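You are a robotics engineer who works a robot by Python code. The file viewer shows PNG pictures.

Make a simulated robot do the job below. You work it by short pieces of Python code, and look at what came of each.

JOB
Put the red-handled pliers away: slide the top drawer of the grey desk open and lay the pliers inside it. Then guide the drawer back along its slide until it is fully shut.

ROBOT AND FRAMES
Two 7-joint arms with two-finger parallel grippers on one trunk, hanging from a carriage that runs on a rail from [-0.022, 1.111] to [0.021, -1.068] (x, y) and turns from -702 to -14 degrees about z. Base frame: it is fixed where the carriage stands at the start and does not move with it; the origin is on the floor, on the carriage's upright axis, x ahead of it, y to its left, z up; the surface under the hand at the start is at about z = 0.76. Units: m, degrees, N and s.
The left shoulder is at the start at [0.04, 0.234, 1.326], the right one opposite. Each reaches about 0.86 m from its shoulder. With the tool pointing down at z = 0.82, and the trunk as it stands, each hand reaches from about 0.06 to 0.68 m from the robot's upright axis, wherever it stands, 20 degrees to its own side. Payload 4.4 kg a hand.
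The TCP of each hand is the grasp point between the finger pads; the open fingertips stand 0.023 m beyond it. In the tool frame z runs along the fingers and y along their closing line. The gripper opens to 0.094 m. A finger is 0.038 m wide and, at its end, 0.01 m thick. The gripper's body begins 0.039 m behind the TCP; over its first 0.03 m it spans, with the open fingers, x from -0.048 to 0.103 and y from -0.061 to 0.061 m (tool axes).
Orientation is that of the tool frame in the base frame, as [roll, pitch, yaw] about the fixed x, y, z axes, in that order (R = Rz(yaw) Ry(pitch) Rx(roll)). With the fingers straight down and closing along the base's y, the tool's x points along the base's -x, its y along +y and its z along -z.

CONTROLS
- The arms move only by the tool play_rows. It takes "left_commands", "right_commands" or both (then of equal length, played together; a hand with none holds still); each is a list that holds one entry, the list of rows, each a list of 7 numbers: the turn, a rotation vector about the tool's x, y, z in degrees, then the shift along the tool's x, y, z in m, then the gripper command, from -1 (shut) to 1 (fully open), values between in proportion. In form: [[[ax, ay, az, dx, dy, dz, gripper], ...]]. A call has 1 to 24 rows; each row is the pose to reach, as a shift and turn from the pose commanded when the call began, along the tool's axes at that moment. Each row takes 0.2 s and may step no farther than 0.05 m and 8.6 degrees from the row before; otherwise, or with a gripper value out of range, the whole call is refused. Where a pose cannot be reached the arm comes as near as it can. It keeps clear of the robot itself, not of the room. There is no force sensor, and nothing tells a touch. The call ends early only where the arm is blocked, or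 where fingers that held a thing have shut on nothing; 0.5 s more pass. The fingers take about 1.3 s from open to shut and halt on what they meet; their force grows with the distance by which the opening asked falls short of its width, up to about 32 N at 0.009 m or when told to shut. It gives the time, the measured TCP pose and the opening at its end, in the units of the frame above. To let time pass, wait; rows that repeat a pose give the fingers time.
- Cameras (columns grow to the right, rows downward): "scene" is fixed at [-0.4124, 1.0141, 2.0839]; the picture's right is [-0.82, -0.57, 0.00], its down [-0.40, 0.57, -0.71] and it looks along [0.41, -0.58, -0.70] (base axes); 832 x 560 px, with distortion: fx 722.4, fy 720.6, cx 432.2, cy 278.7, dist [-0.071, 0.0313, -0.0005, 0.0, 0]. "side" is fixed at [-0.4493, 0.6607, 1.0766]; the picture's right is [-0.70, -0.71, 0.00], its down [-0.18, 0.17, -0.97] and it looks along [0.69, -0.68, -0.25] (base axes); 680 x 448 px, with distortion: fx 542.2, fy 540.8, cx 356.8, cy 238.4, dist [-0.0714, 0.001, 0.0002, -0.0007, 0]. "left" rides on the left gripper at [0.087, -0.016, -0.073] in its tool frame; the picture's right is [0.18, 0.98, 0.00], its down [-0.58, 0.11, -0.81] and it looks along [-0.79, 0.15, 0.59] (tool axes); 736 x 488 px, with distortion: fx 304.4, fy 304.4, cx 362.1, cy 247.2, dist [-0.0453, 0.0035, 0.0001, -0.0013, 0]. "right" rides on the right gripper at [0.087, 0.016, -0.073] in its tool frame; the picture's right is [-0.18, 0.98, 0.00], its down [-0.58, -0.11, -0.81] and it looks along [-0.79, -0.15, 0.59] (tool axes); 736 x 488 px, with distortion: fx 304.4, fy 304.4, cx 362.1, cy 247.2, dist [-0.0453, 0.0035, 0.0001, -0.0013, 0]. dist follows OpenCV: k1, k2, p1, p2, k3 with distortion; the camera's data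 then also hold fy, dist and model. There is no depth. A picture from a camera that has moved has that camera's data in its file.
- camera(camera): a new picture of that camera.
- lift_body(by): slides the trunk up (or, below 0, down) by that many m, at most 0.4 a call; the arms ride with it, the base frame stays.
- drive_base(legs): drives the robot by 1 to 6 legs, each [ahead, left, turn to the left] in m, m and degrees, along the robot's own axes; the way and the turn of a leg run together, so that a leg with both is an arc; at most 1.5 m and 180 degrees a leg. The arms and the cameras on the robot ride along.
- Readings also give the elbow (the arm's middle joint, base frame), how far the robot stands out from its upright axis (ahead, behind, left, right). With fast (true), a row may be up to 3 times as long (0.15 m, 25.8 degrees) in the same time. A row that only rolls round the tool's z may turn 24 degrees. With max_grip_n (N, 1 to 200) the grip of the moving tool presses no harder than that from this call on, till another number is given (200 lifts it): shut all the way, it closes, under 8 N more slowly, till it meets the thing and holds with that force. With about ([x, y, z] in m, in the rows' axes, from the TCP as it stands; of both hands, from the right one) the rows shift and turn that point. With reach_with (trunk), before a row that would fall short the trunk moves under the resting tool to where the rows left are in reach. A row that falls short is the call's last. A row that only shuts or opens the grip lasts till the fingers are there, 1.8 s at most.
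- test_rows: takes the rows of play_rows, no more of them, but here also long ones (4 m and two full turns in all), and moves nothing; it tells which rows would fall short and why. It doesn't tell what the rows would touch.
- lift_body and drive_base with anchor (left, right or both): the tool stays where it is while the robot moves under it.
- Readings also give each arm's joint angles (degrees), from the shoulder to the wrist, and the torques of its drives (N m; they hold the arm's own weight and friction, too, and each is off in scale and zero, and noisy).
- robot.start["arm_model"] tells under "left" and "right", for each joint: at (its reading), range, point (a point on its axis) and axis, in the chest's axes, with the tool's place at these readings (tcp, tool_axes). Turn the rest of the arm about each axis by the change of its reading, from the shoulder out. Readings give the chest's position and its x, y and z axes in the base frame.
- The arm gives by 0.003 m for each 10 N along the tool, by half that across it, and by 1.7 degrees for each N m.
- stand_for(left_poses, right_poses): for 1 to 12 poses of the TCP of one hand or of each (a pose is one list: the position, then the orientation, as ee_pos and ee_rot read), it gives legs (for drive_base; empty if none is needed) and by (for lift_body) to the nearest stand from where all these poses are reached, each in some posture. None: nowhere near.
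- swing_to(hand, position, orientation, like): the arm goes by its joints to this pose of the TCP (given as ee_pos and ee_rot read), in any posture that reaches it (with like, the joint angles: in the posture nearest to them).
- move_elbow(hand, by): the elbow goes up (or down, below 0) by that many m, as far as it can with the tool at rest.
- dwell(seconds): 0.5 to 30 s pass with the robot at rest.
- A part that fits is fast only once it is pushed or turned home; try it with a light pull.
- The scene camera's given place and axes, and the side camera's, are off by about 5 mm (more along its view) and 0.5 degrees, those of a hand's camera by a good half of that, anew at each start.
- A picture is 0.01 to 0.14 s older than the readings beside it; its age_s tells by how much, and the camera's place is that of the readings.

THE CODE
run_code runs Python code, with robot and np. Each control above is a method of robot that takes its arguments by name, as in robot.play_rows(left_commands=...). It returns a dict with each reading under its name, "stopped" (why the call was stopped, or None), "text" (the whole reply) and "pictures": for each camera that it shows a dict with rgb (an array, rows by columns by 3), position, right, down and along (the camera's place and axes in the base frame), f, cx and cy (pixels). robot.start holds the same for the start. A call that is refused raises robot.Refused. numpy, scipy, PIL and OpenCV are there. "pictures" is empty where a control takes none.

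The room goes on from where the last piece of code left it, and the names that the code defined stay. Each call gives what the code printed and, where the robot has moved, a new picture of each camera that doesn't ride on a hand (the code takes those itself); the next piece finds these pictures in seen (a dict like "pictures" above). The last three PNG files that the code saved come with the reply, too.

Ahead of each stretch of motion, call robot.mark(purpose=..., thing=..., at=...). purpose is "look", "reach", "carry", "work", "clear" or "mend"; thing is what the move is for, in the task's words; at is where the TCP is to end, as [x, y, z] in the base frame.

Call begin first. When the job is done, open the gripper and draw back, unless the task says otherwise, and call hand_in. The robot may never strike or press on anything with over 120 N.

Request:
begin()

```text
The code runs in /workdir/runs/start0.
time_s: 0.0
left_ee_pos: [0.4288, 0.2251, 1.0209]
left_ee_rot: [180.0, 0.1, -180.0]
left_opening: 0.0943
left_joint angles: [28.8, 36.0, -35.0, 118.4, 50.4, -115.1, 49.4]
left_joint torques: [14.12, 5.23, 6.0, 5.35, 0.06, -0.11, 0.03]
left_elbow: [0.2102, 0.4396, 1.0619]
right_ee_pos: [0.3628, -0.1104, 1.0325]
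right_ee_rot: [180.0, 0.0, -180.0]
right_opening: 0.0939
right_joint angles: [38.6, 29.7, -56.6, 127.1, 54.1, -115.2, 75.8]
right_joint torques: [21.31, 0.75, 5.85, 3.94, 0.12, 0.15, -0.06]
right_elbow: [0.2637, -0.3991, 1.0742]
trunk travel left (down, up): [-0.463, 0.307]
robot x, y, heading: [0.0004, -0.0, -0.1]
stands out: [0.484, 0.094, 0.521, 0.475]
chest position: [-0.0008, 0.0001, 1.3264]
chest axes: [[1.0, 0.0, 0.0], [0.0, 1.0, 0.0], [0.0, 0.0, 1.0]]
at 0 s; pictures: scene, side
```

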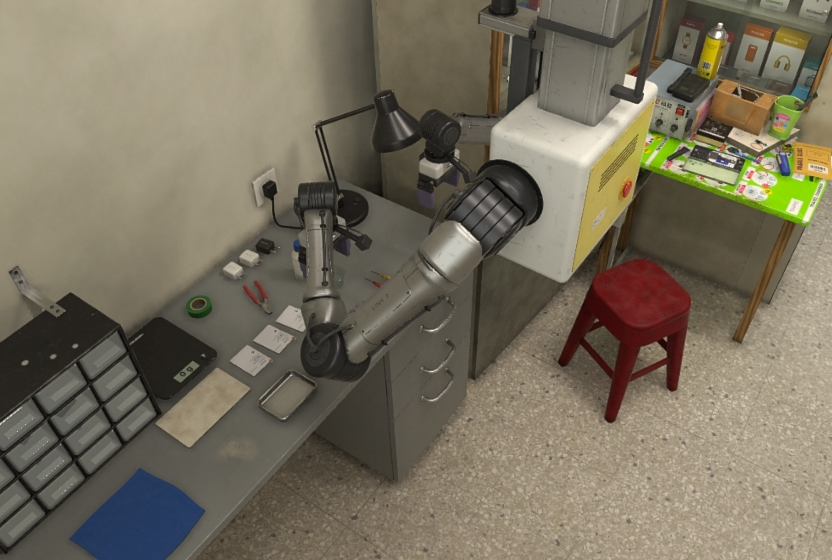

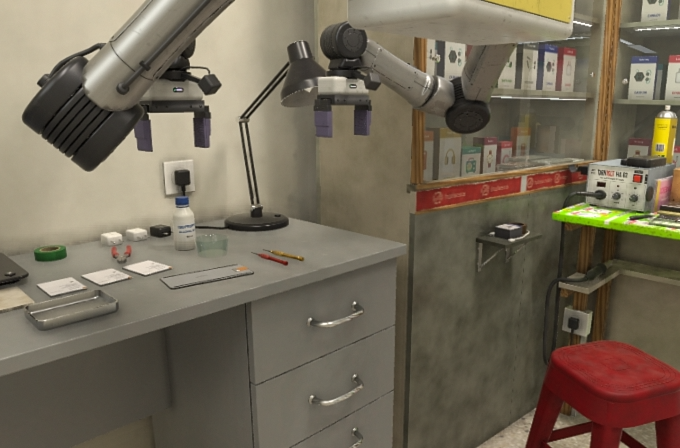

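```python
from PIL import Image
import cv2, json
print({k:v for k,v in robot.start.items() if k not in ('pictures','text')})
P={}
for c in ['scene','side','left','right']:
    r=robot.camera(camera=c)
    P[c]=r['pictures'][c]
    print(c,{k:v for k,v in P[c].items() if k!='rgb'})
    Image.fromarray(P[c]['rgb']).save(f'{c}0.png')
Image.fromarray(P['left']['rgb']).resize((1472,976),Image.LANCZOS).save('a.png')
Image.fromarray(P['right']['rgb']).resize((1472,976),Image.LANCZOS).save('b.png')
Image.fromarray(P['side']['rgb']).resize((1700,1120),Image.LANCZOS).save('c.png')
```

```text
{'stopped': None, 'time_s': 0.0, 'left_ee_pos': [0.4288, 0.2251, 1.0209], 'left_ee_rot': [180.0, 0.1, -180.0], 'left_opening': 0.0943, 'left_joint angles': [28.8, 36.0, -35.0, 118.4, 50.4, -115.1, 49.4], 'left_joint torques': [14.12, 5.23, 6.0, 5.35, 0.06, -0.11, 0.03], 'left_elbow': [0.2102, 0.4396, 1.0619], 'right_ee_pos': [0.3628, -0.1104, 1.0325], 'right_ee_rot': [180.0, 0.0, -180.0], 'right_opening': 0.0939, 'right_joint angles': [38.6, 29.7, -56.6, 127.1, 54.1, -115.2, 75.8], 'right_joint torques': [21.31, 0.75, 5.85, 3.94, 0.12, 0.15, -0.06], 'right_elbow': [0.2637, -0.3991, 1.0742], 'trunk travel left (down, up)': [-0.463, 0.307], 'robot x, y, heading': [0.0004, -0.0, -0.1], 'stands out': [0.484, 0.094, 0.521, 0.475], 'chest position': [-0.0008, 0.0001, 1.3264], 'chest axes': [[1.0, 0.0, 0.0], [0.0, 1.0, 0.0], [0.0, 0.0, 1.0]], 'arm_model': {'left': {'at': [28.78, 35.99, -35.0, 118.38, 50.43, -115.09, 49.41], 'range': [[-66.0, 170.0], [-23.0, 147.0], [-147.0, 147.0], [2.0, 144.0], [-164.0, 164.0], [-115.0, 115.0], [-172.0, 172.0]], 'point': [[0.04, 0.1614, 0.0], [0.04, 0.2343, 0.0], [0.0838, 0.3004, -0.0797], [0.2134, 0.4399, -0.2625], [0.2986, 0.3776, -0.2363], [0.429, 0.2254, -0.1425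], [0.429, 0.2254, -0.1975]], 'axis': [[0.0, -1.0, 0.0], [0.8765, 0.0, 0.4814], [-0.3895, -0.5877, 0.7092], [-0.2711, -0.6627, -0.6981], [-0.5893, 0.6877, -0.424], [-0.7593, -0.6507, 0.0], [0.0001, -0.0001, 1.0]], 'slides': [False, False, False, False, False, False, False], 'tcp': [0.429, 0.2254, -0.3045], 'tool_axes': [[-1.0, 0.0, 0.0001], [0.0, 1.0, 0.0001], [-0.0001, 0.0001, -1.0]]}, 'right': {'at': [38.59, 29.7, -56.63, 127.08, 54.13, -115.17, 75.77], 'range': [[-66.0, 170.0], [-23.0, 147.0], [-147.0, 147.0], [2.0, 144.0], [-164.0, 164.0], [-115.0, 115.0], [-172.0, 172.0]], 'point': [[0.04, -0.1614, 0.0], [0.04, -0.2344, 0.0], [0.1009, -0.29, -0.0763], [0.2644, -0.3972, -0.2536], [0.3141, -0.3045, -0.2259], [0.3633, -0.1103, -0.1319], [0.3633, -0.1103, -0.1869]], 'axis': [[0.0, -1.0, 0.0], [-0.7816, 0.0, -0.6237], [0.5418, -0.4955, -0.679], [0.4828, -0.4778, 0.7339], [0.2223, 0.8775, 0.425], [0.9693, -0.2459, 0.0007], [0.0006, -0.0004, -1.0]], 'slides': [False, False, False, False, False, False, False], 'tcp': [0.3634, -0.1104, -0.2939], 'tool_axes': [[-1.0, 0.0, -0.0006], [0.0, 1.0, -0.0004], [0.0006, -0.0004, -1.0]]}}}
scene {'position': array([-0.4124,  1.0141,  2.0839]), 'right': array([-0.8184, -0.5747,  0.    ]), 'down': array([-0.4026,  0.5732, -0.7137]), 'along': array([ 0.4102, -0.5841, -0.7004]), 'f': 722.4, 'cx': 432.2, 'cy': 278.7, 'fy': 720.6, 'dist': array([-0.071 ,  0.0313, -0.0005,  0.    ,  0.    ]), 'model': 'radial', 'age_s': 0.118}
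side {'position': array([-0.4493,  0.6607,  1.0766]), 'right': array([-0.7007, -0.7135,  0.    ]), 'down': array([-0.1752,  0.172 , -0.9694]), 'along': array([ 0.6917, -0.6792, -0.2455]), 'f': 542.2, 'cx': 356.8, 'cy': 238.4, 'fy': 540.8, 'dist': array([-0.0714,  0.001 ,  0.0002, -0.0007,  0.    ]), 'model': 'radial', 'age_s': 0.108}
left {'position': array([0.3414, 0.208 , 1.0947]), 'right': array([-0.1831,  0.9831, -0.001 ]), 'down': array([0.5805, 0.1089, 0.8069]), 'along': array([ 0.7934,  0.1472, -0.5907]), 'f': 304.4, 'cx': 362.1, 'cy': 247.2, 'fy': 304.4, 'dist': array([-0.0453,  0.0035,  0.0001, -0.0013,  0.    ]), 'model': 'radial', 'age_s': 0.095}
right {'position': array([ 0.2752, -0.0943,  1.1045]), 'right': array([ 1.840e-01,  9.829e-01, -4.000e-04]), 'down': array([ 0.581 , -0.1085,  0.8066]), 'along': array([ 0.7929, -0.1487, -0.591 ]), 'f': 304.4, 'cx': 362.1, 'cy': 247.2, 'fy': 304.4, 'dist': array([-0.0453,  0.0035,  0.0001, -0.0013,  0.    ]), 'model': 'radial', 'age_s': 0.113}
at 0 s; pictures: a.png, b.png, c.png
```

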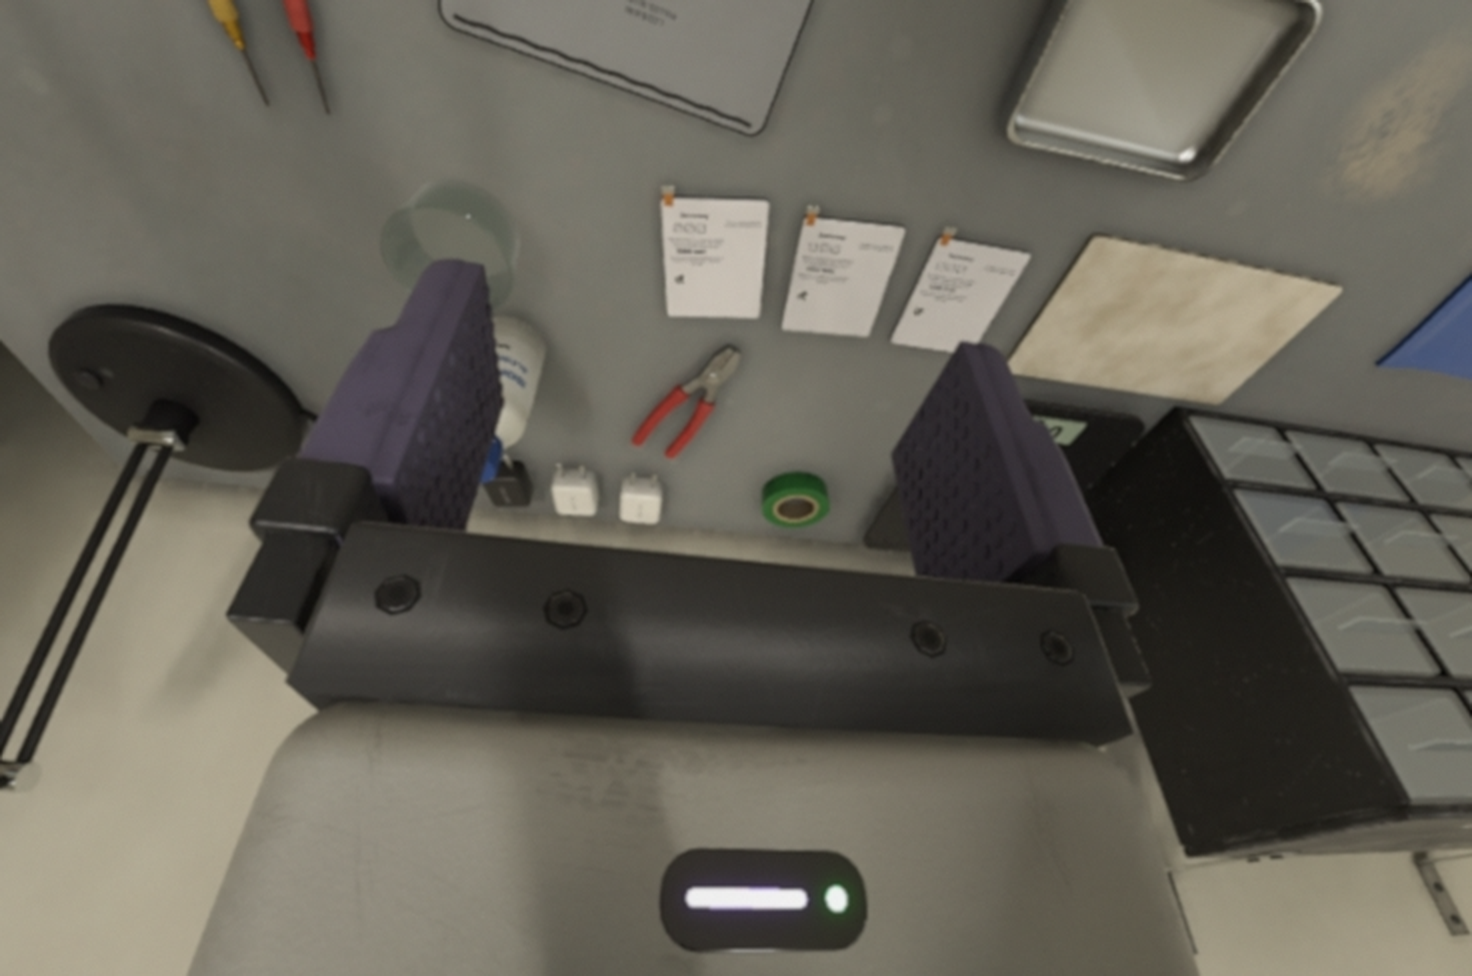

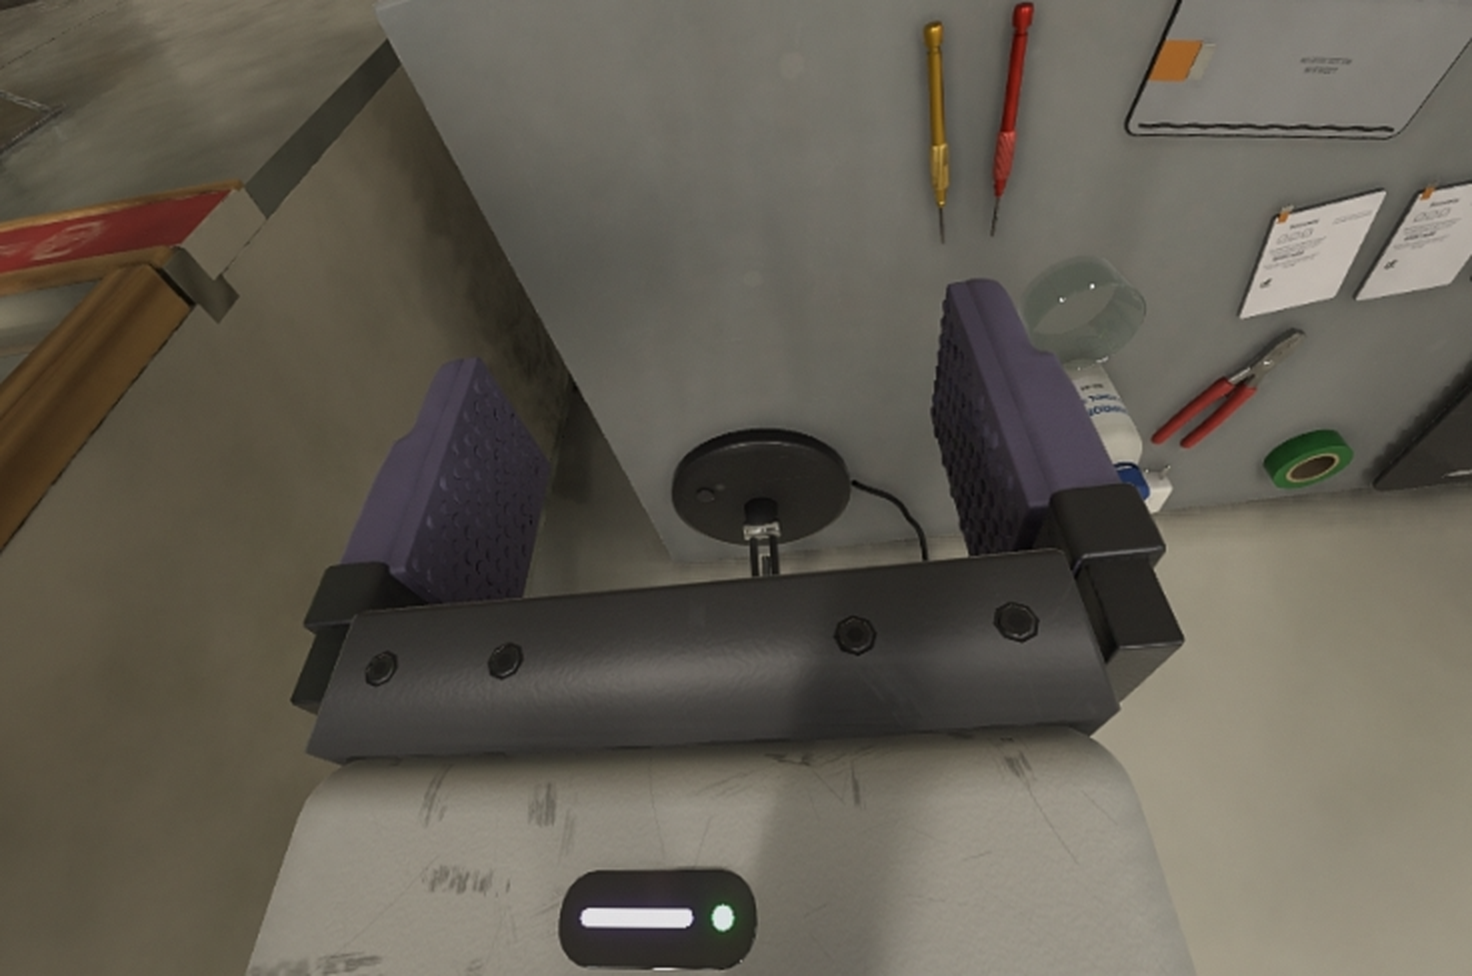

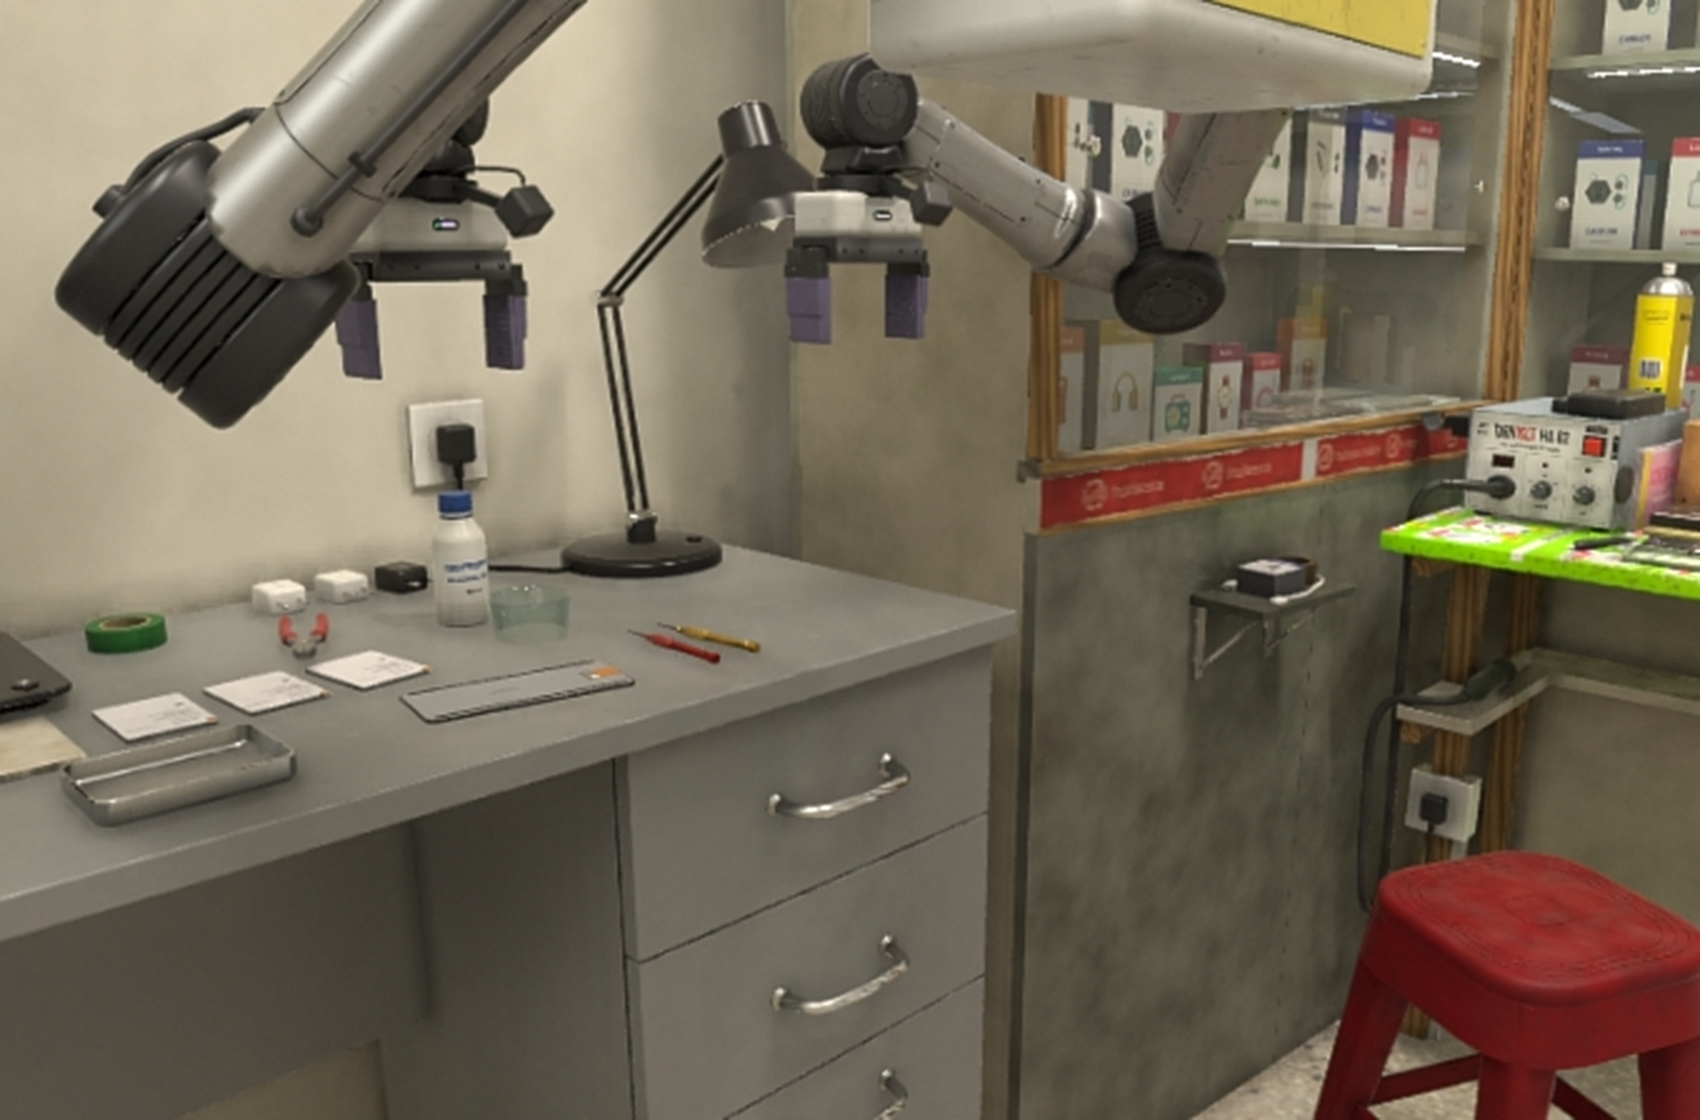

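```python
from scipy.spatial.transform import Rotation as Rot
from PIL import ImageDraw
def Kd(p):
    return np.array([[p['f'],0,p['cx']],[0,p.get('fy',p['f']),p['cy']],[0,0,1]]),np.array(p['dist'],float)
def Rc(p): return np.stack([p['right'],p['down'],p['along']],1)
def ray(p,uv):
    K,d=Kd(p)
    n=cv2.undistortPointsIter(np.array([[uv]],float),K,d,None,None,(cv2.TERM_CRITERIA_COUNT|cv2.TERM_CRITERIA_EPS,100,1e-10))[0,0]
    v=Rc(p)@np.array([n[0],n[1],1]); return np.array(p['position']),v/np.linalg.norm(v)
def onz(p,uv,z):
    o,v=ray(p,uv); return o+v*(z-o[2])/v[2]
def proj(p,X):
    K,d=Kd(p); X=np.atleast_2d(np.array(X,float))
    c=(X-p['position'])@Rc(p)
    return cv2.projectPoints(c,np.zeros(3),np.zeros(3),K,d)[0][:,0]
def tri(obs):
    A=np.zeros((3,3));b=np.zeros(3);rs=[]
    for p,uv in obs:
        o,v=ray(p,uv);M=np.eye(3)-np.outer(v,v);A+=M;b+=M@o;rs.append((o,M))
    X=np.linalg.solve(A,b)
    return X,[round(float(np.linalg.norm(M@(X-o))),4) for o,M in rs]
def crop(p,box,s,name,pts=None,step=10):
    x0,y0,x1,y1=box
    im=Image.fromarray(p['rgb'][y0:y1,x0:x1]).resize(((x1-x0)*s,(y1-y0)*s),Image.BICUBIC)
    d=ImageDraw.Draw(im)
    for x in range((x0//step+1)*step,x1,step):
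        X=(x-x0+.5)*s; d.line([X,0,X,8],fill='yellow'); d.text((X+2,8),str(x),fill='yellow')
    for y in range((y0//step+1)*step,y1,step):
        Y=(y-y0+.5)*s; d.line([0,Y,8,Y],fill='yellow'); d.text((10,Y-4),str(y),fill='yellow')
    if pts is not None:
        for u,v in pts:
            X=(u-x0+.5)*s;Y=(v-y0+.5)*s; d.ellipse([X-3,Y-3,X+3,Y+3],outline='cyan')
    im.save(name)
np.set_printoptions(precision=4,suppress=True)
crop(P['scene'],(370,260,490,420),8,'a.png')
crop(P['side'],(290,280,410,420),8,'b.png')
crop(P['scene'],(180,200,420,400),6,'c.png')
```

```text
at 0 s; pictures: a.png, b.png, c.png
```

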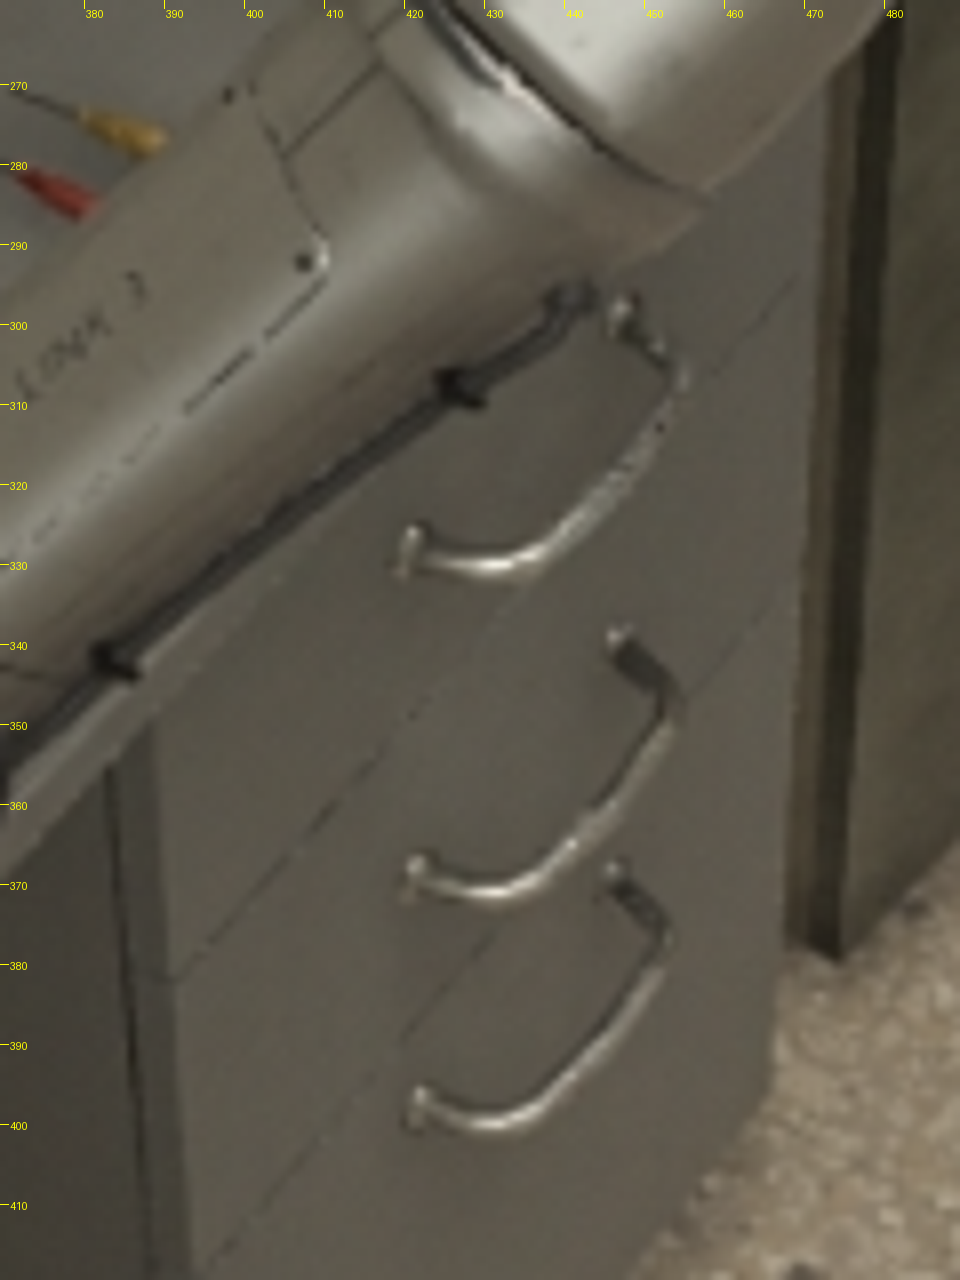

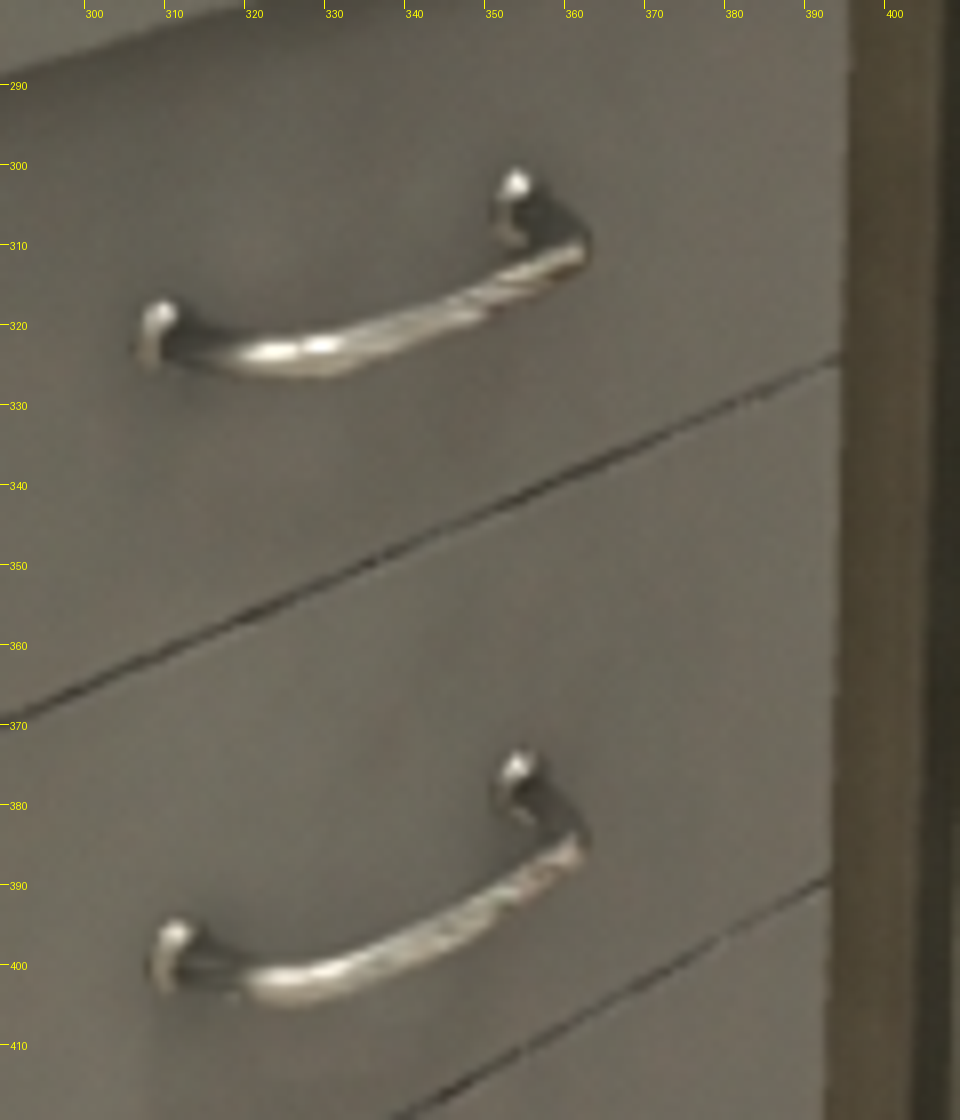

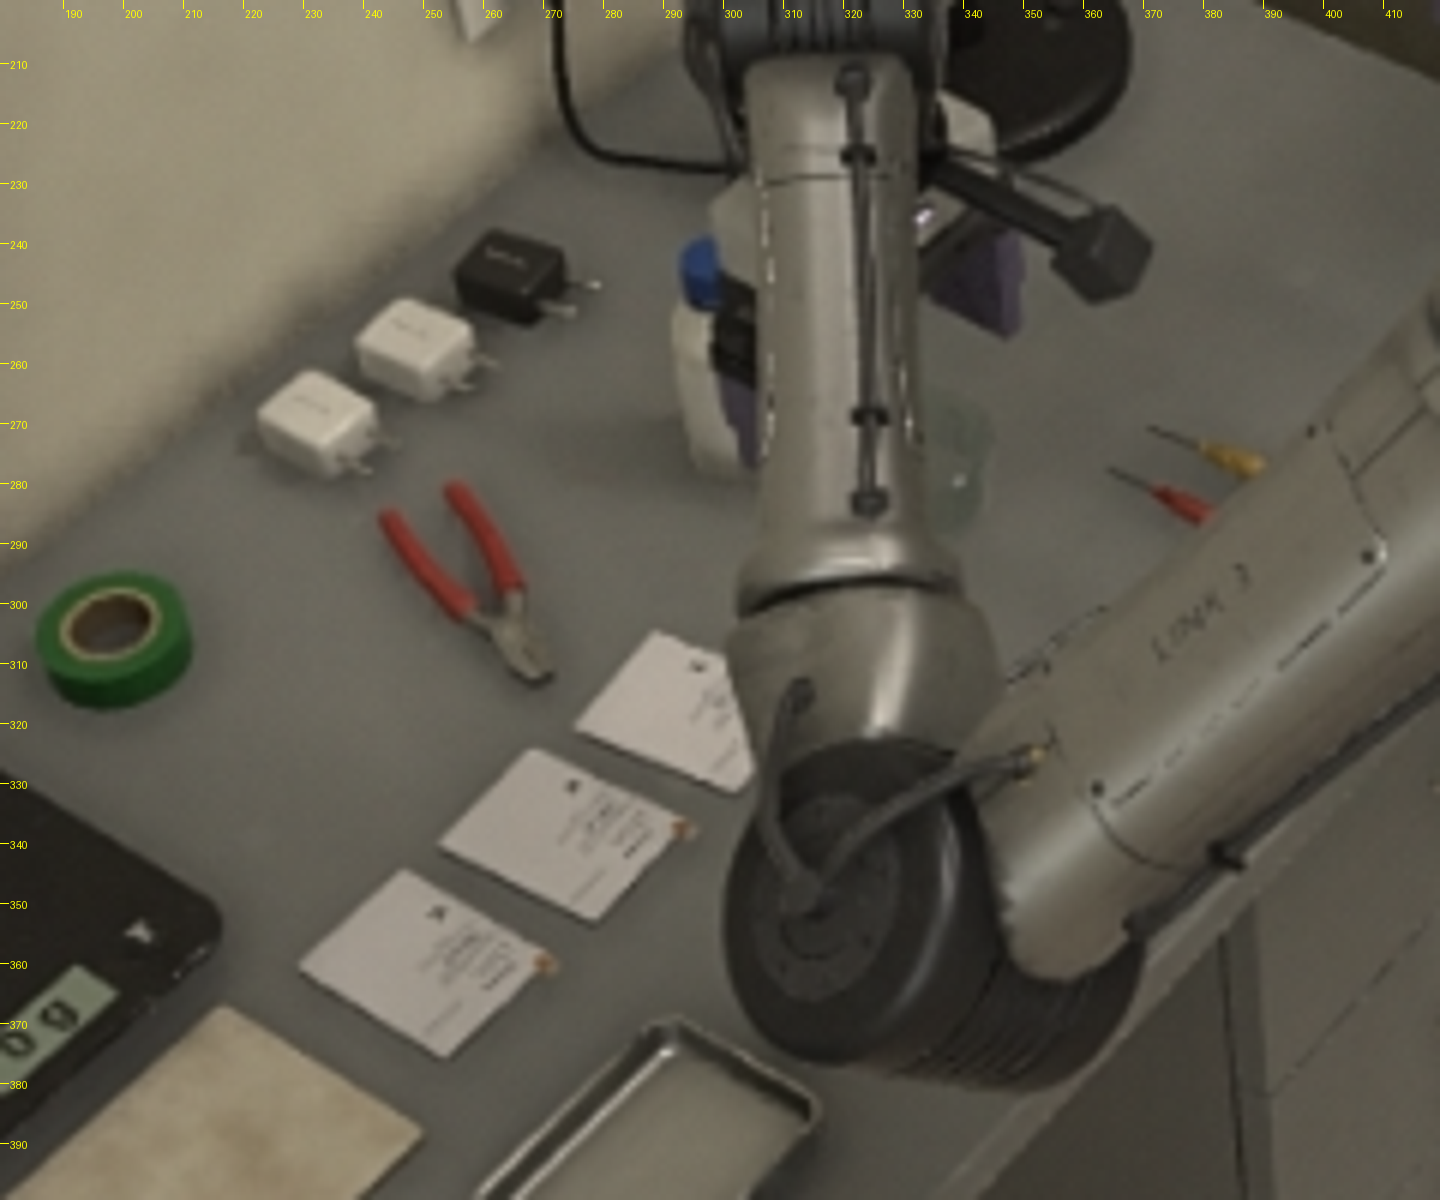

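```python
crop(P['left'],(300,80,530,270),6,'a.png')
crop(P['right'],(450,0,736,260),5,'b.png')
crop(P['side'],(20,210,320,330),5,'c.png')
```

```text
at 0 s; pictures: a.png, b.png, c.png
```

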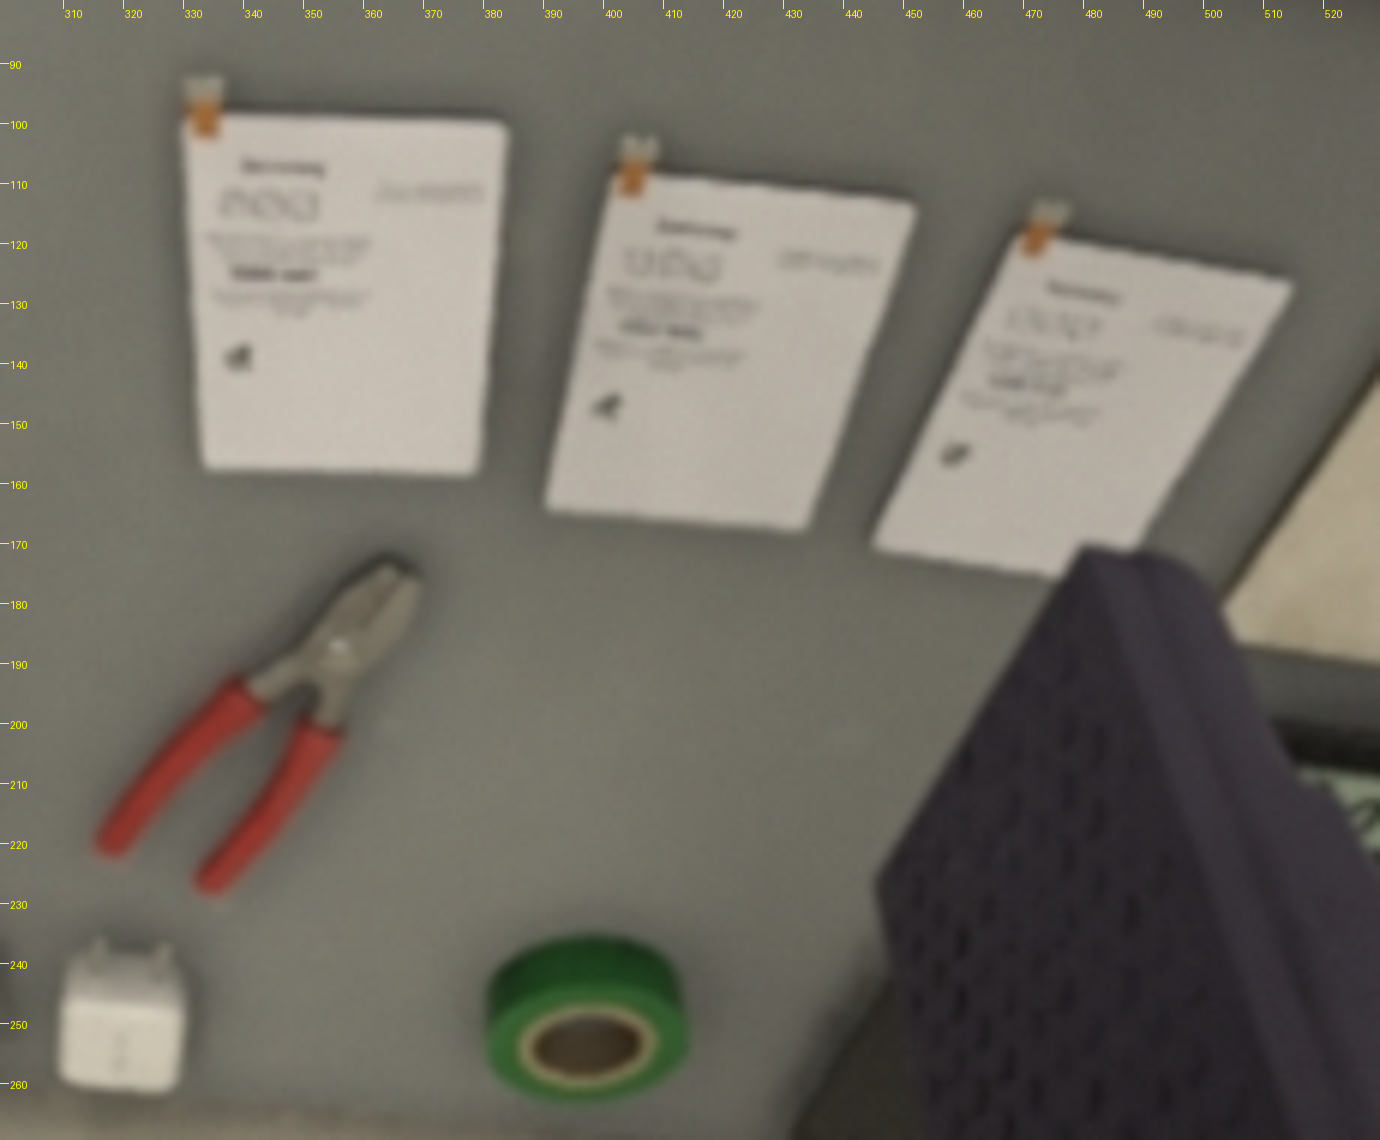

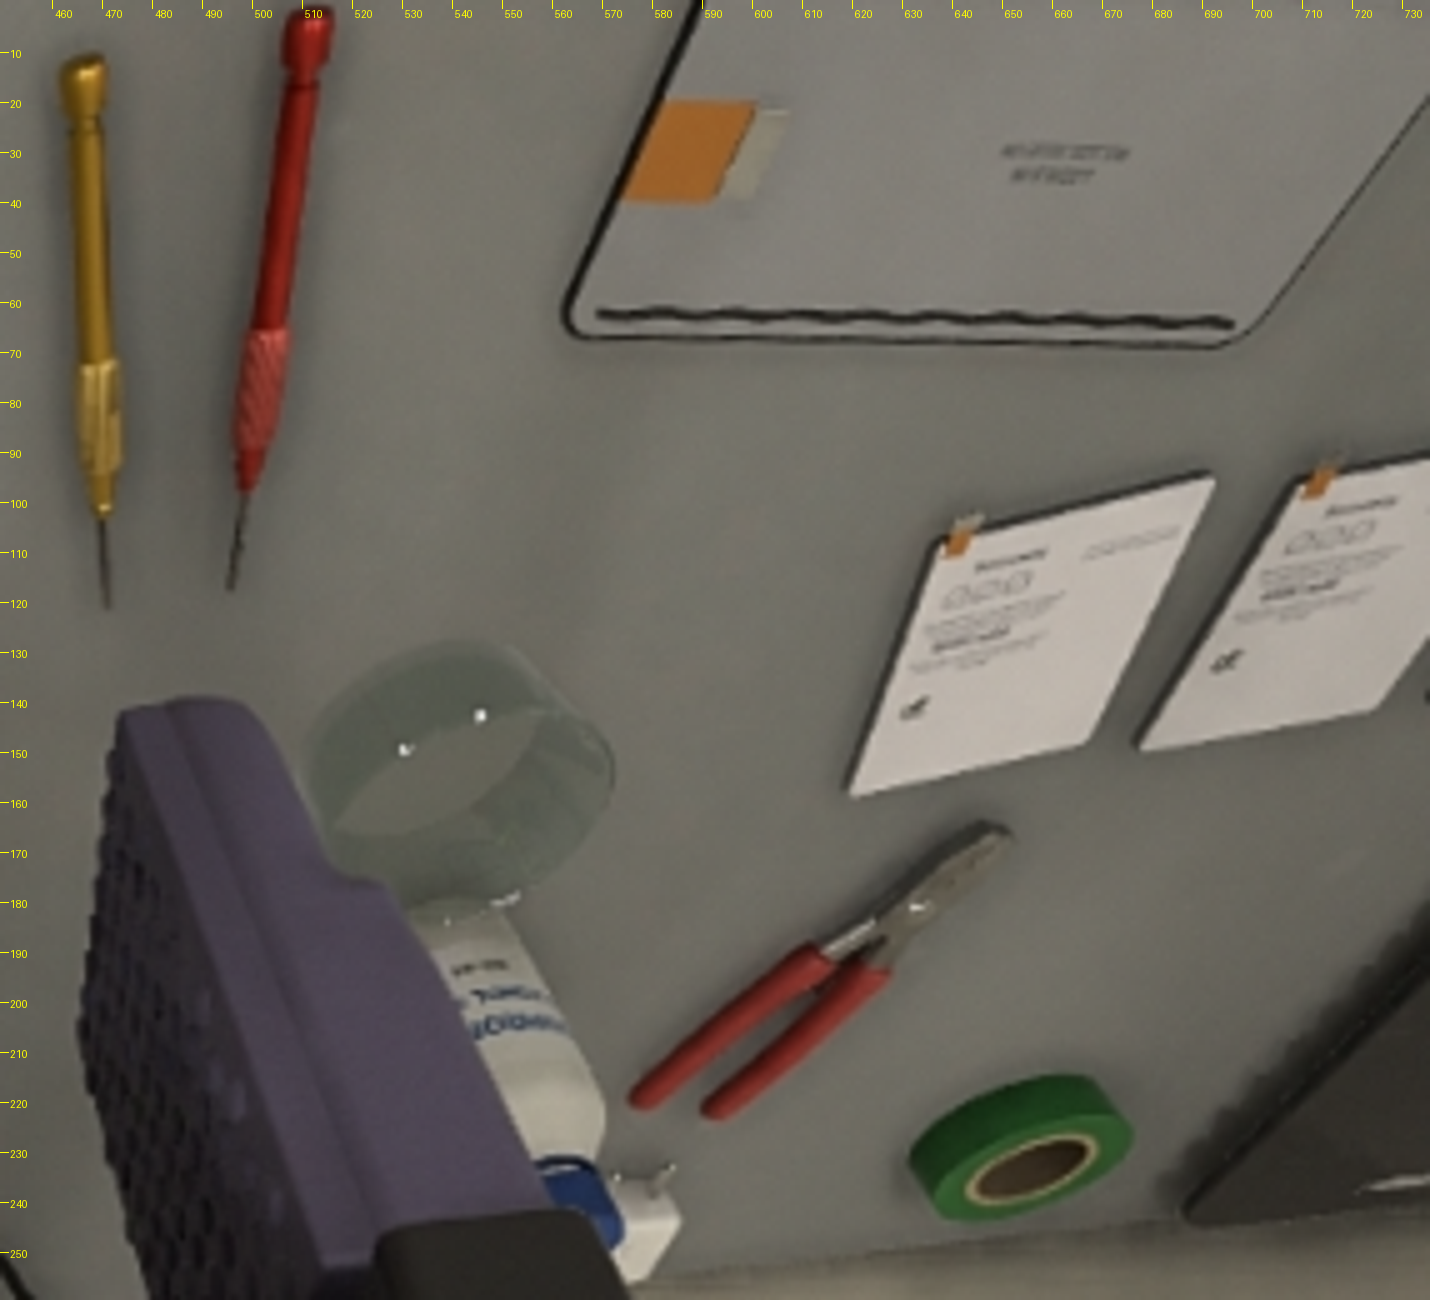

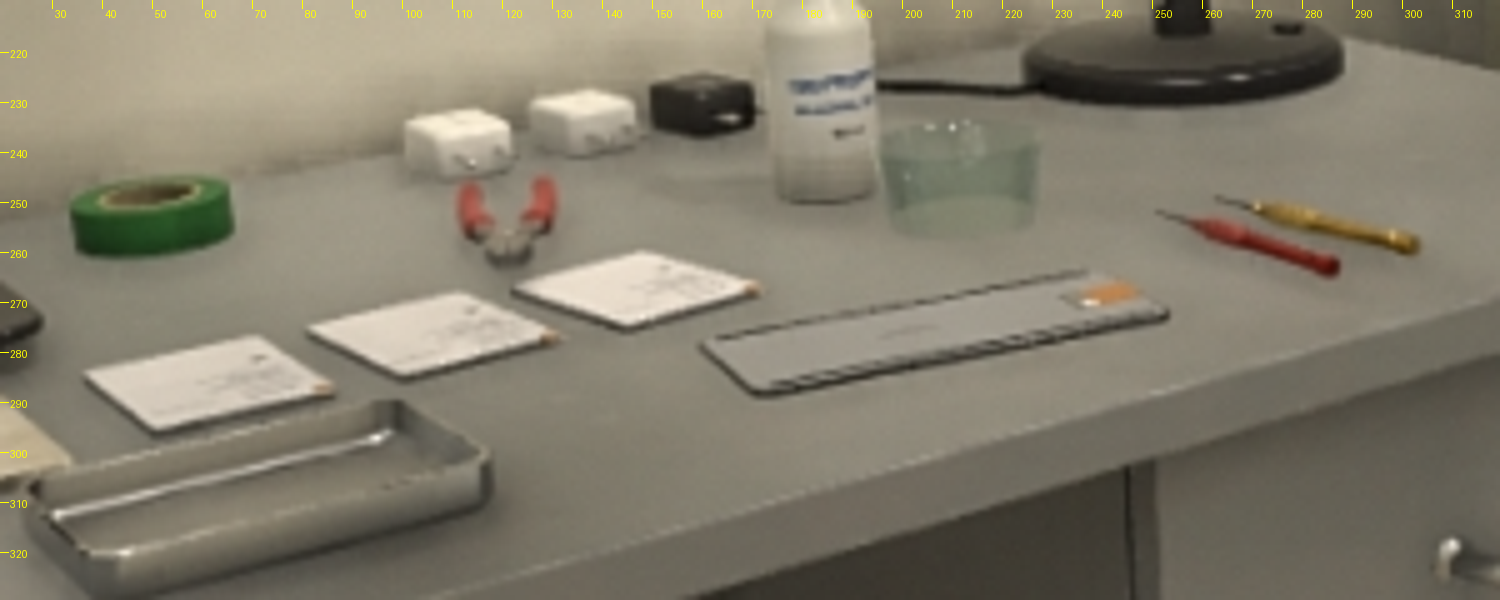

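```python
from scipy.optimize import least_squares
def cp(x0,y0,s): return lambda X,Y:(x0+X/s-.5,y0+Y/s-.5)
L=cp(300,80,6);R_=cp(450,0,5);S=cp(180,200,6);D=cp(20,210,5);S2=cp(370,260,8);D2=cp(290,280,8);F2=cp(0,0,2);D3=cp(0,0,2.5)
obs={
'b1a':dict(left=L(203,468),right=R_(850,797),scene=S(657,630),side=D(645,250)),
'b1b':dict(left=L(479,474),right=R_(1088,743),scene=S(574,727),side=D(511,290)),
'b1c':dict(left=L(509,122),right=R_(1216,477),scene=S(738,795),side=D(630,327)),
'b2a':dict(left=L(545,510),right=R_(1138,750),scene=S(533,747),side=D(462,291)),
'b2b':dict(left=L(806,531),right=R_(1377,708),scene=S(439,845),side=D(305,331)),
'b2c':dict(left=L(918,205),scene=S(595,922),side=D(405,376)),
'b3a':dict(left=L(872,546),scene=S(404,868),side=D(258,335)),
'b3c':dict(left=L(1296,284),scene=S(446,1058),side=D(157,431)),
'sr':dict(right=R_(231,591),scene=S(1108,468),side=D(1156,211),left=F2(328,113)),
'sy':dict(right=R_(107,609),scene=S(1147,428),side=D(1215,198),left=F2(268,106)),
'h1l':dict(scene=S2(412,550),side=D2(157,335)),
'h1r':dict(scene=S2(622,318),side=D2(515,207)),
'h2l':dict(scene=S2(414,877),side=D2(170,955)),
'h2r':dict(scene=S2(618,645),side=D2(517,787)),
'gapl':dict(scene=S2(175,982),side=D3(638,962)),
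'corner':dict(side=D3(1015,610),right=F2(378,8)),
'ptip':dict(left=L(402,572),right=R_(1000,835),scene=S(540,672),side=D(509,250)),
'ppiv':dict(left=L(338,648),right=R_(918,908),scene=S(512,632)),
'pe1':dict(left=L(108,848),right=R_(638,1101),scene=S(455,488),side=D(543,182)),
'pe2':dict(left=L(208,886),right=R_(712,1111),scene=S(388,516),side=D(469,187)),
'pr1':dict(left=L(248,693),right=R_(820,958),scene=S(512,587)),
'pr2':dict(left=L(322,730),right=R_(870,968),scene=S(466,610)),
'tape':dict(left=L(587,1045),right=R_(1031,1169),scene=S(111,625),side=D(151,194)),
}
cams=['scene','side','left','right']
def adj(p,x):
    q=dict(p);M=Rot.from_rotvec(x[3:]).as_matrix()@Rc(p)
    q['position']=p['position']+x[:3];q['right'],q['down'],q['along']=M.T;return q
names=list(obs)
X0=np.array([tri([(P[c],uv) for c,uv in obs[n].items()])[0] for n in names])
def res(x):
    r=[];Q={c:adj(P[c],x[6*i:6*i+6]) for i,c in enumerate(cams)}
    for i,c in enumerate(cams):
        k=1 if i<2 else .6
        r+=list(x[6*i:6*i+3]/(.004*k))+list(x[6*i+3:6*i+6]/np.radians(.4*k))
    X=x[24:].reshape(-1,3)
    for n,Xn in zip(names,X):
        for c,uv in obs[n].items(): r+=list((proj(Q[c],Xn)[0]-uv)/(0.5 if n[0]!='p' else 1))
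    return np.array(r)
so=least_squares(res,np.r_[np.zeros(24),X0.ravel()])
print(so.cost,len(so.fun))
cx_={c:so.x[6*i:6*i+6] for i,c in enumerate(cams)}
for c in cams: print(c,cx_[c][:3],np.degrees(cx_[c][3:]))
Q={c:adj(P[c],cx_[c]) for c in cams}
PT=dict(zip(names,so.x[24:].reshape(-1,3)))
for n,a in zip(names,X0): print(n,a,PT[n])
print('desk edge')
for uv in [D(440,597),D(1000,428),D(1490,300),D3(0,903),D3(1015,610)]: print(onz(Q['side'],uv,.76))
```

```text
14.077366208237631 172
scene [-0.0011  0.0036  0.0009] [0.5658 0.0535 0.0474]
side [ 0.0037 -0.0039 -0.0003] [ 0.1056  0.2723 -0.3436]
left [ 0.0006 -0.0002 -0.001 ] [-0.043   0.0692  0.235 ]
right [-0.0015  0.0003  0.0007] [ 0.0298 -0.1499 -0.021 ]
b1a [0.5964 0.2148 0.7668] [0.5984 0.2174 0.7598]
b1b [0.5873 0.2744 0.7655] [0.5891 0.2776 0.759 ]
b1c [0.5086 0.2613 0.7653] [0.51   0.2645 0.7585]
b2a [0.5932 0.2913 0.766 ] [0.5949 0.2945 0.7595]
b2b [0.5879 0.3518 0.7654] [0.5894 0.3554 0.7593]
b2c [0.5079 0.3447 0.7682] [0.51   0.3473 0.759 ]
b3a [0.5882 0.3692 0.7693] [0.5909 0.3718 0.76  ]
b3c [0.5083 0.4271 0.7678] [0.51   0.4303 0.7593]
sr [0.5032 0.0301 0.7663] [0.5047 0.0313 0.758 ]
sy [0.5041 0.0003 0.766 ] [0.5057 0.0013 0.7576]
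h1l [ 0.3513 -0.0037  0.6426] [0.342  0.0082 0.6403]
h1r [ 0.3574 -0.137   0.6388] [ 0.3457 -0.1217  0.6379]
h2l [ 0.3551 -0.0064  0.4612] [0.3453 0.0065 0.4608]
h2r [ 0.3603 -0.1419  0.4567] [ 0.3477 -0.1248  0.4588]
gapl [0.348  0.1361 0.556 ] [0.3418 0.145  0.5521]
corner [ 0.3311 -0.267   0.7595] [ 0.3296 -0.2725  0.7532]
ptip [0.6146 0.2629 0.7714] [0.6163 0.2657 0.7644]
ppiv [0.6347 0.2473 0.776 ] [0.643  0.2555 0.7635]
pe1 [0.7266 0.2034 0.767 ] [0.7296 0.2057 0.7599]
pe2 [0.7374 0.2323 0.7674] [0.7403 0.2347 0.7604]
pr1 [0.654  0.2282 0.7746] [0.6627 0.2361 0.7621]
pr2 [0.6626 0.2478 0.7735] [0.6719 0.2562 0.7611]
tape [0.7749 0.3528 0.7801] [0.7773 0.3557 0.7742]
desk edge
[0.3042 0.4122 0.76  ]
[0.3142 0.2226 0.76  ]
[0.3064 0.0143 0.76  ]
[0.2989 0.5528 0.76  ]
[ 0.3133 -0.2531  0.76  ]
at 0 s; pictures: none, as the robot has not moved
```

```python
print('bow side',[onz(Q['side'],D2(*u),.639) for u in [(220,352),(280,358),(330,353),(400,332),(470,305),(530,277),(575,255),(560,225)]])
print('bow scene',[onz(Q['scene'],S2(*u),.639) for u in [(450,560),(495,567),(535,556),(580,520),(620,480),(660,425),(682,380),(655,350)]])
for n,uv in dict(a=(645,259),b=(691,300),c=(633,336),d=(591,285)).items(): print('stool',n,onz(Q['scene'],uv,.45))
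for uv in [(565,364),(610,420),(672,389)]: print('stool feet',onz(Q['scene'],uv,0))
print('stool c',tri([(Q['scene'],(640,294)),(Q['side'],D3(1545,915))]))
for uv in [(474,379),(520,335),(560,293),(397,484),(465,397)]: print('floor',uv,onz(Q['scene'],uv,0))
print('case corner',tri([(Q['right'],F2(243,185)),(Q['side'],D3(1040,532))]))
print('case corner2',tri([(Q['right'],F2(172,250)),(Q['side'],D3(1040,478))]))
print('lamp head',tri([(Q['scene'],(396,132)),(Q['side'],D3(765,225))]))
print('bottle cap',tri([(Q['scene'],S(705,255)),(Q['side'],D3(455,495))]))
print('green table',tri([(Q['scene'],(642,165)),(Q['side'],D3(1383,535))]))
AM=robot.start['arm_model']
def fk(h,q,chest=np.array([0,0,1.3264])):
    m=AM[h];T=np.eye(4);pts=[]
    for i in range(7):
        p=np.array(m['point'][i]);a=np.array(m['axis'][i]);a=a/np.linalg.norm(a)
        pts.append(T[:3,:3]@p+T[:3,3]+chest)
        Rm=Rot.from_rotvec(a*np.radians(q[i]-m['at'][i])).as_matrix()
        A=np.eye(4);A[:3,:3]=Rm;A[:3,3]=p-Rm@p;T=T@A
    return T[:3,:3]@np.array(m['tcp'])+T[:3,3]+chest,T[:3,:3]@np.array(m['tool_axes']).T,np.array(pts)
def ik(h,p,Rm,q0,chest,w=1e-4):
    rg=np.array(AM[h]['range'])
    def f(q):
        a,b,_=fk(h,q,chest)
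        return np.r_[(a-p)*10,Rot.from_matrix(b@Rm.T).as_rotvec(),w*(q-q0)]
    s=least_squares(f,np.clip(q0,rg[:,0]+.1,rg[:,1]-.1),bounds=(rg[:,0],rg[:,1]))
    return s.x,np.linalg.norm(s.fun[:6])
th=np.radians(1.13);ex=np.array([np.cos(th),np.sin(th),0]);ey=np.array([-np.sin(th),np.cos(th),0]);ez=np.array([0,0,1.])
def Rh(sign,pitch=0):
    z=ex*np.cos(np.radians(pitch))-ez*np.sin(np.radians(pitch));x=sign*ey;return np.stack([x,np.cross(z,x),z],1)
def Rd(yaw):
    x=np.array([np.cos(np.radians(yaw)),np.sin(np.radians(yaw)),0]);z=-ez;return np.stack([x,np.cross(z,x),z],1)
eul=lambda M:list(Rot.from_matrix(M).as_euler('xyz',degrees=True))
for sg in (1,-1):
    print(sg,robot.stand_for(right_poses=[[.31,-.057,.639]+eul(Rh(sg)),[.06,-.06,.639]+eul(Rh(sg))],left_poses=[[.67,.245,.78]+eul(Rd(159)),[.67,.245,.88]+eul(Rd(159)),[.22,-.03,.59]+eul(Rd(90)),[.22,-.03,.85]+eul(Rd(90))])['text'])
```

```text
bow side [array([0.3252, 0.002 , 0.639 ]), array([ 0.3119, -0.0062,  0.639 ]), array([ 0.3054, -0.0172,  0.639 ]), array([ 0.3029, -0.0389,  0.639 ]), array([ 0.3031, -0.0637,  0.639 ]), array([ 0.3056, -0.0879,  0.639 ]), array([ 0.308 , -0.1071,  0.639 ]), array([ 0.3259, -0.1194,  0.639 ])]
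bow scene [array([0.3298, 0.0031, 0.639 ]), array([ 0.3158, -0.0029,  0.639 ]), array([ 0.3078, -0.0144,  0.639 ]), array([ 0.3046, -0.0361,  0.639 ]), array([ 0.3037, -0.0584,  0.639 ]), array([ 0.3067, -0.0868,  0.639 ]), array([ 0.3122, -0.1083,  0.639 ]), array([ 0.3276, -0.1147,  0.639 ])]
stool a [ 0.0108 -0.7945  0.45  ]
stool b [-0.1842 -0.7023  0.45  ]
stool c [-0.0948 -0.4605  0.45  ]
stool d [ 0.1043 -0.5823  0.45  ]
stool feet [ 0.1428 -0.5998  0.    ]
stool feet [-0.0997 -0.4703  0.    ]
stool feet [-0.2258 -0.7163  0.    ]
stool c (array([-0.0452, -0.6515,  0.4372]), [0.0079, 0.0079])
floor (474, 379) [ 0.3794 -0.3523  0.    ]
floor (520, 335) [ 0.349  -0.6269  0.    ]
floor (560, 293) [ 0.3291 -0.9106  0.    ]
floor (397, 484) [0.3533 0.1408 0.    ]
floor (465, 397) [ 0.3625 -0.2678  0.    ]
case corner (array([ 0.3714, -0.3569,  0.8081]), [0.0006, 0.0006])
case corner2 (array([ 0.3734, -0.3616,  0.862 ]), [0.0026, 0.0026])
lamp head (array([ 0.5238, -0.1483,  1.0989]), [0.003, 0.003])
bottle cap (array([0.6482, 0.1105, 0.8679]), [0.001, 0.001])
green table (array([ 0.1352, -0.7376,  0.7999]), [0.0584, 0.0584])
1 legs: [[-0.0013, 0.0677, 0.0], [0.0, 0.0, -30.0]]
by: -0.2
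-1 legs: [[-0.0013, 0.0677, 0.0], [0.0, 0.0, -30.0]]
by: -0.2
at 0 s; pictures: scene, side
```

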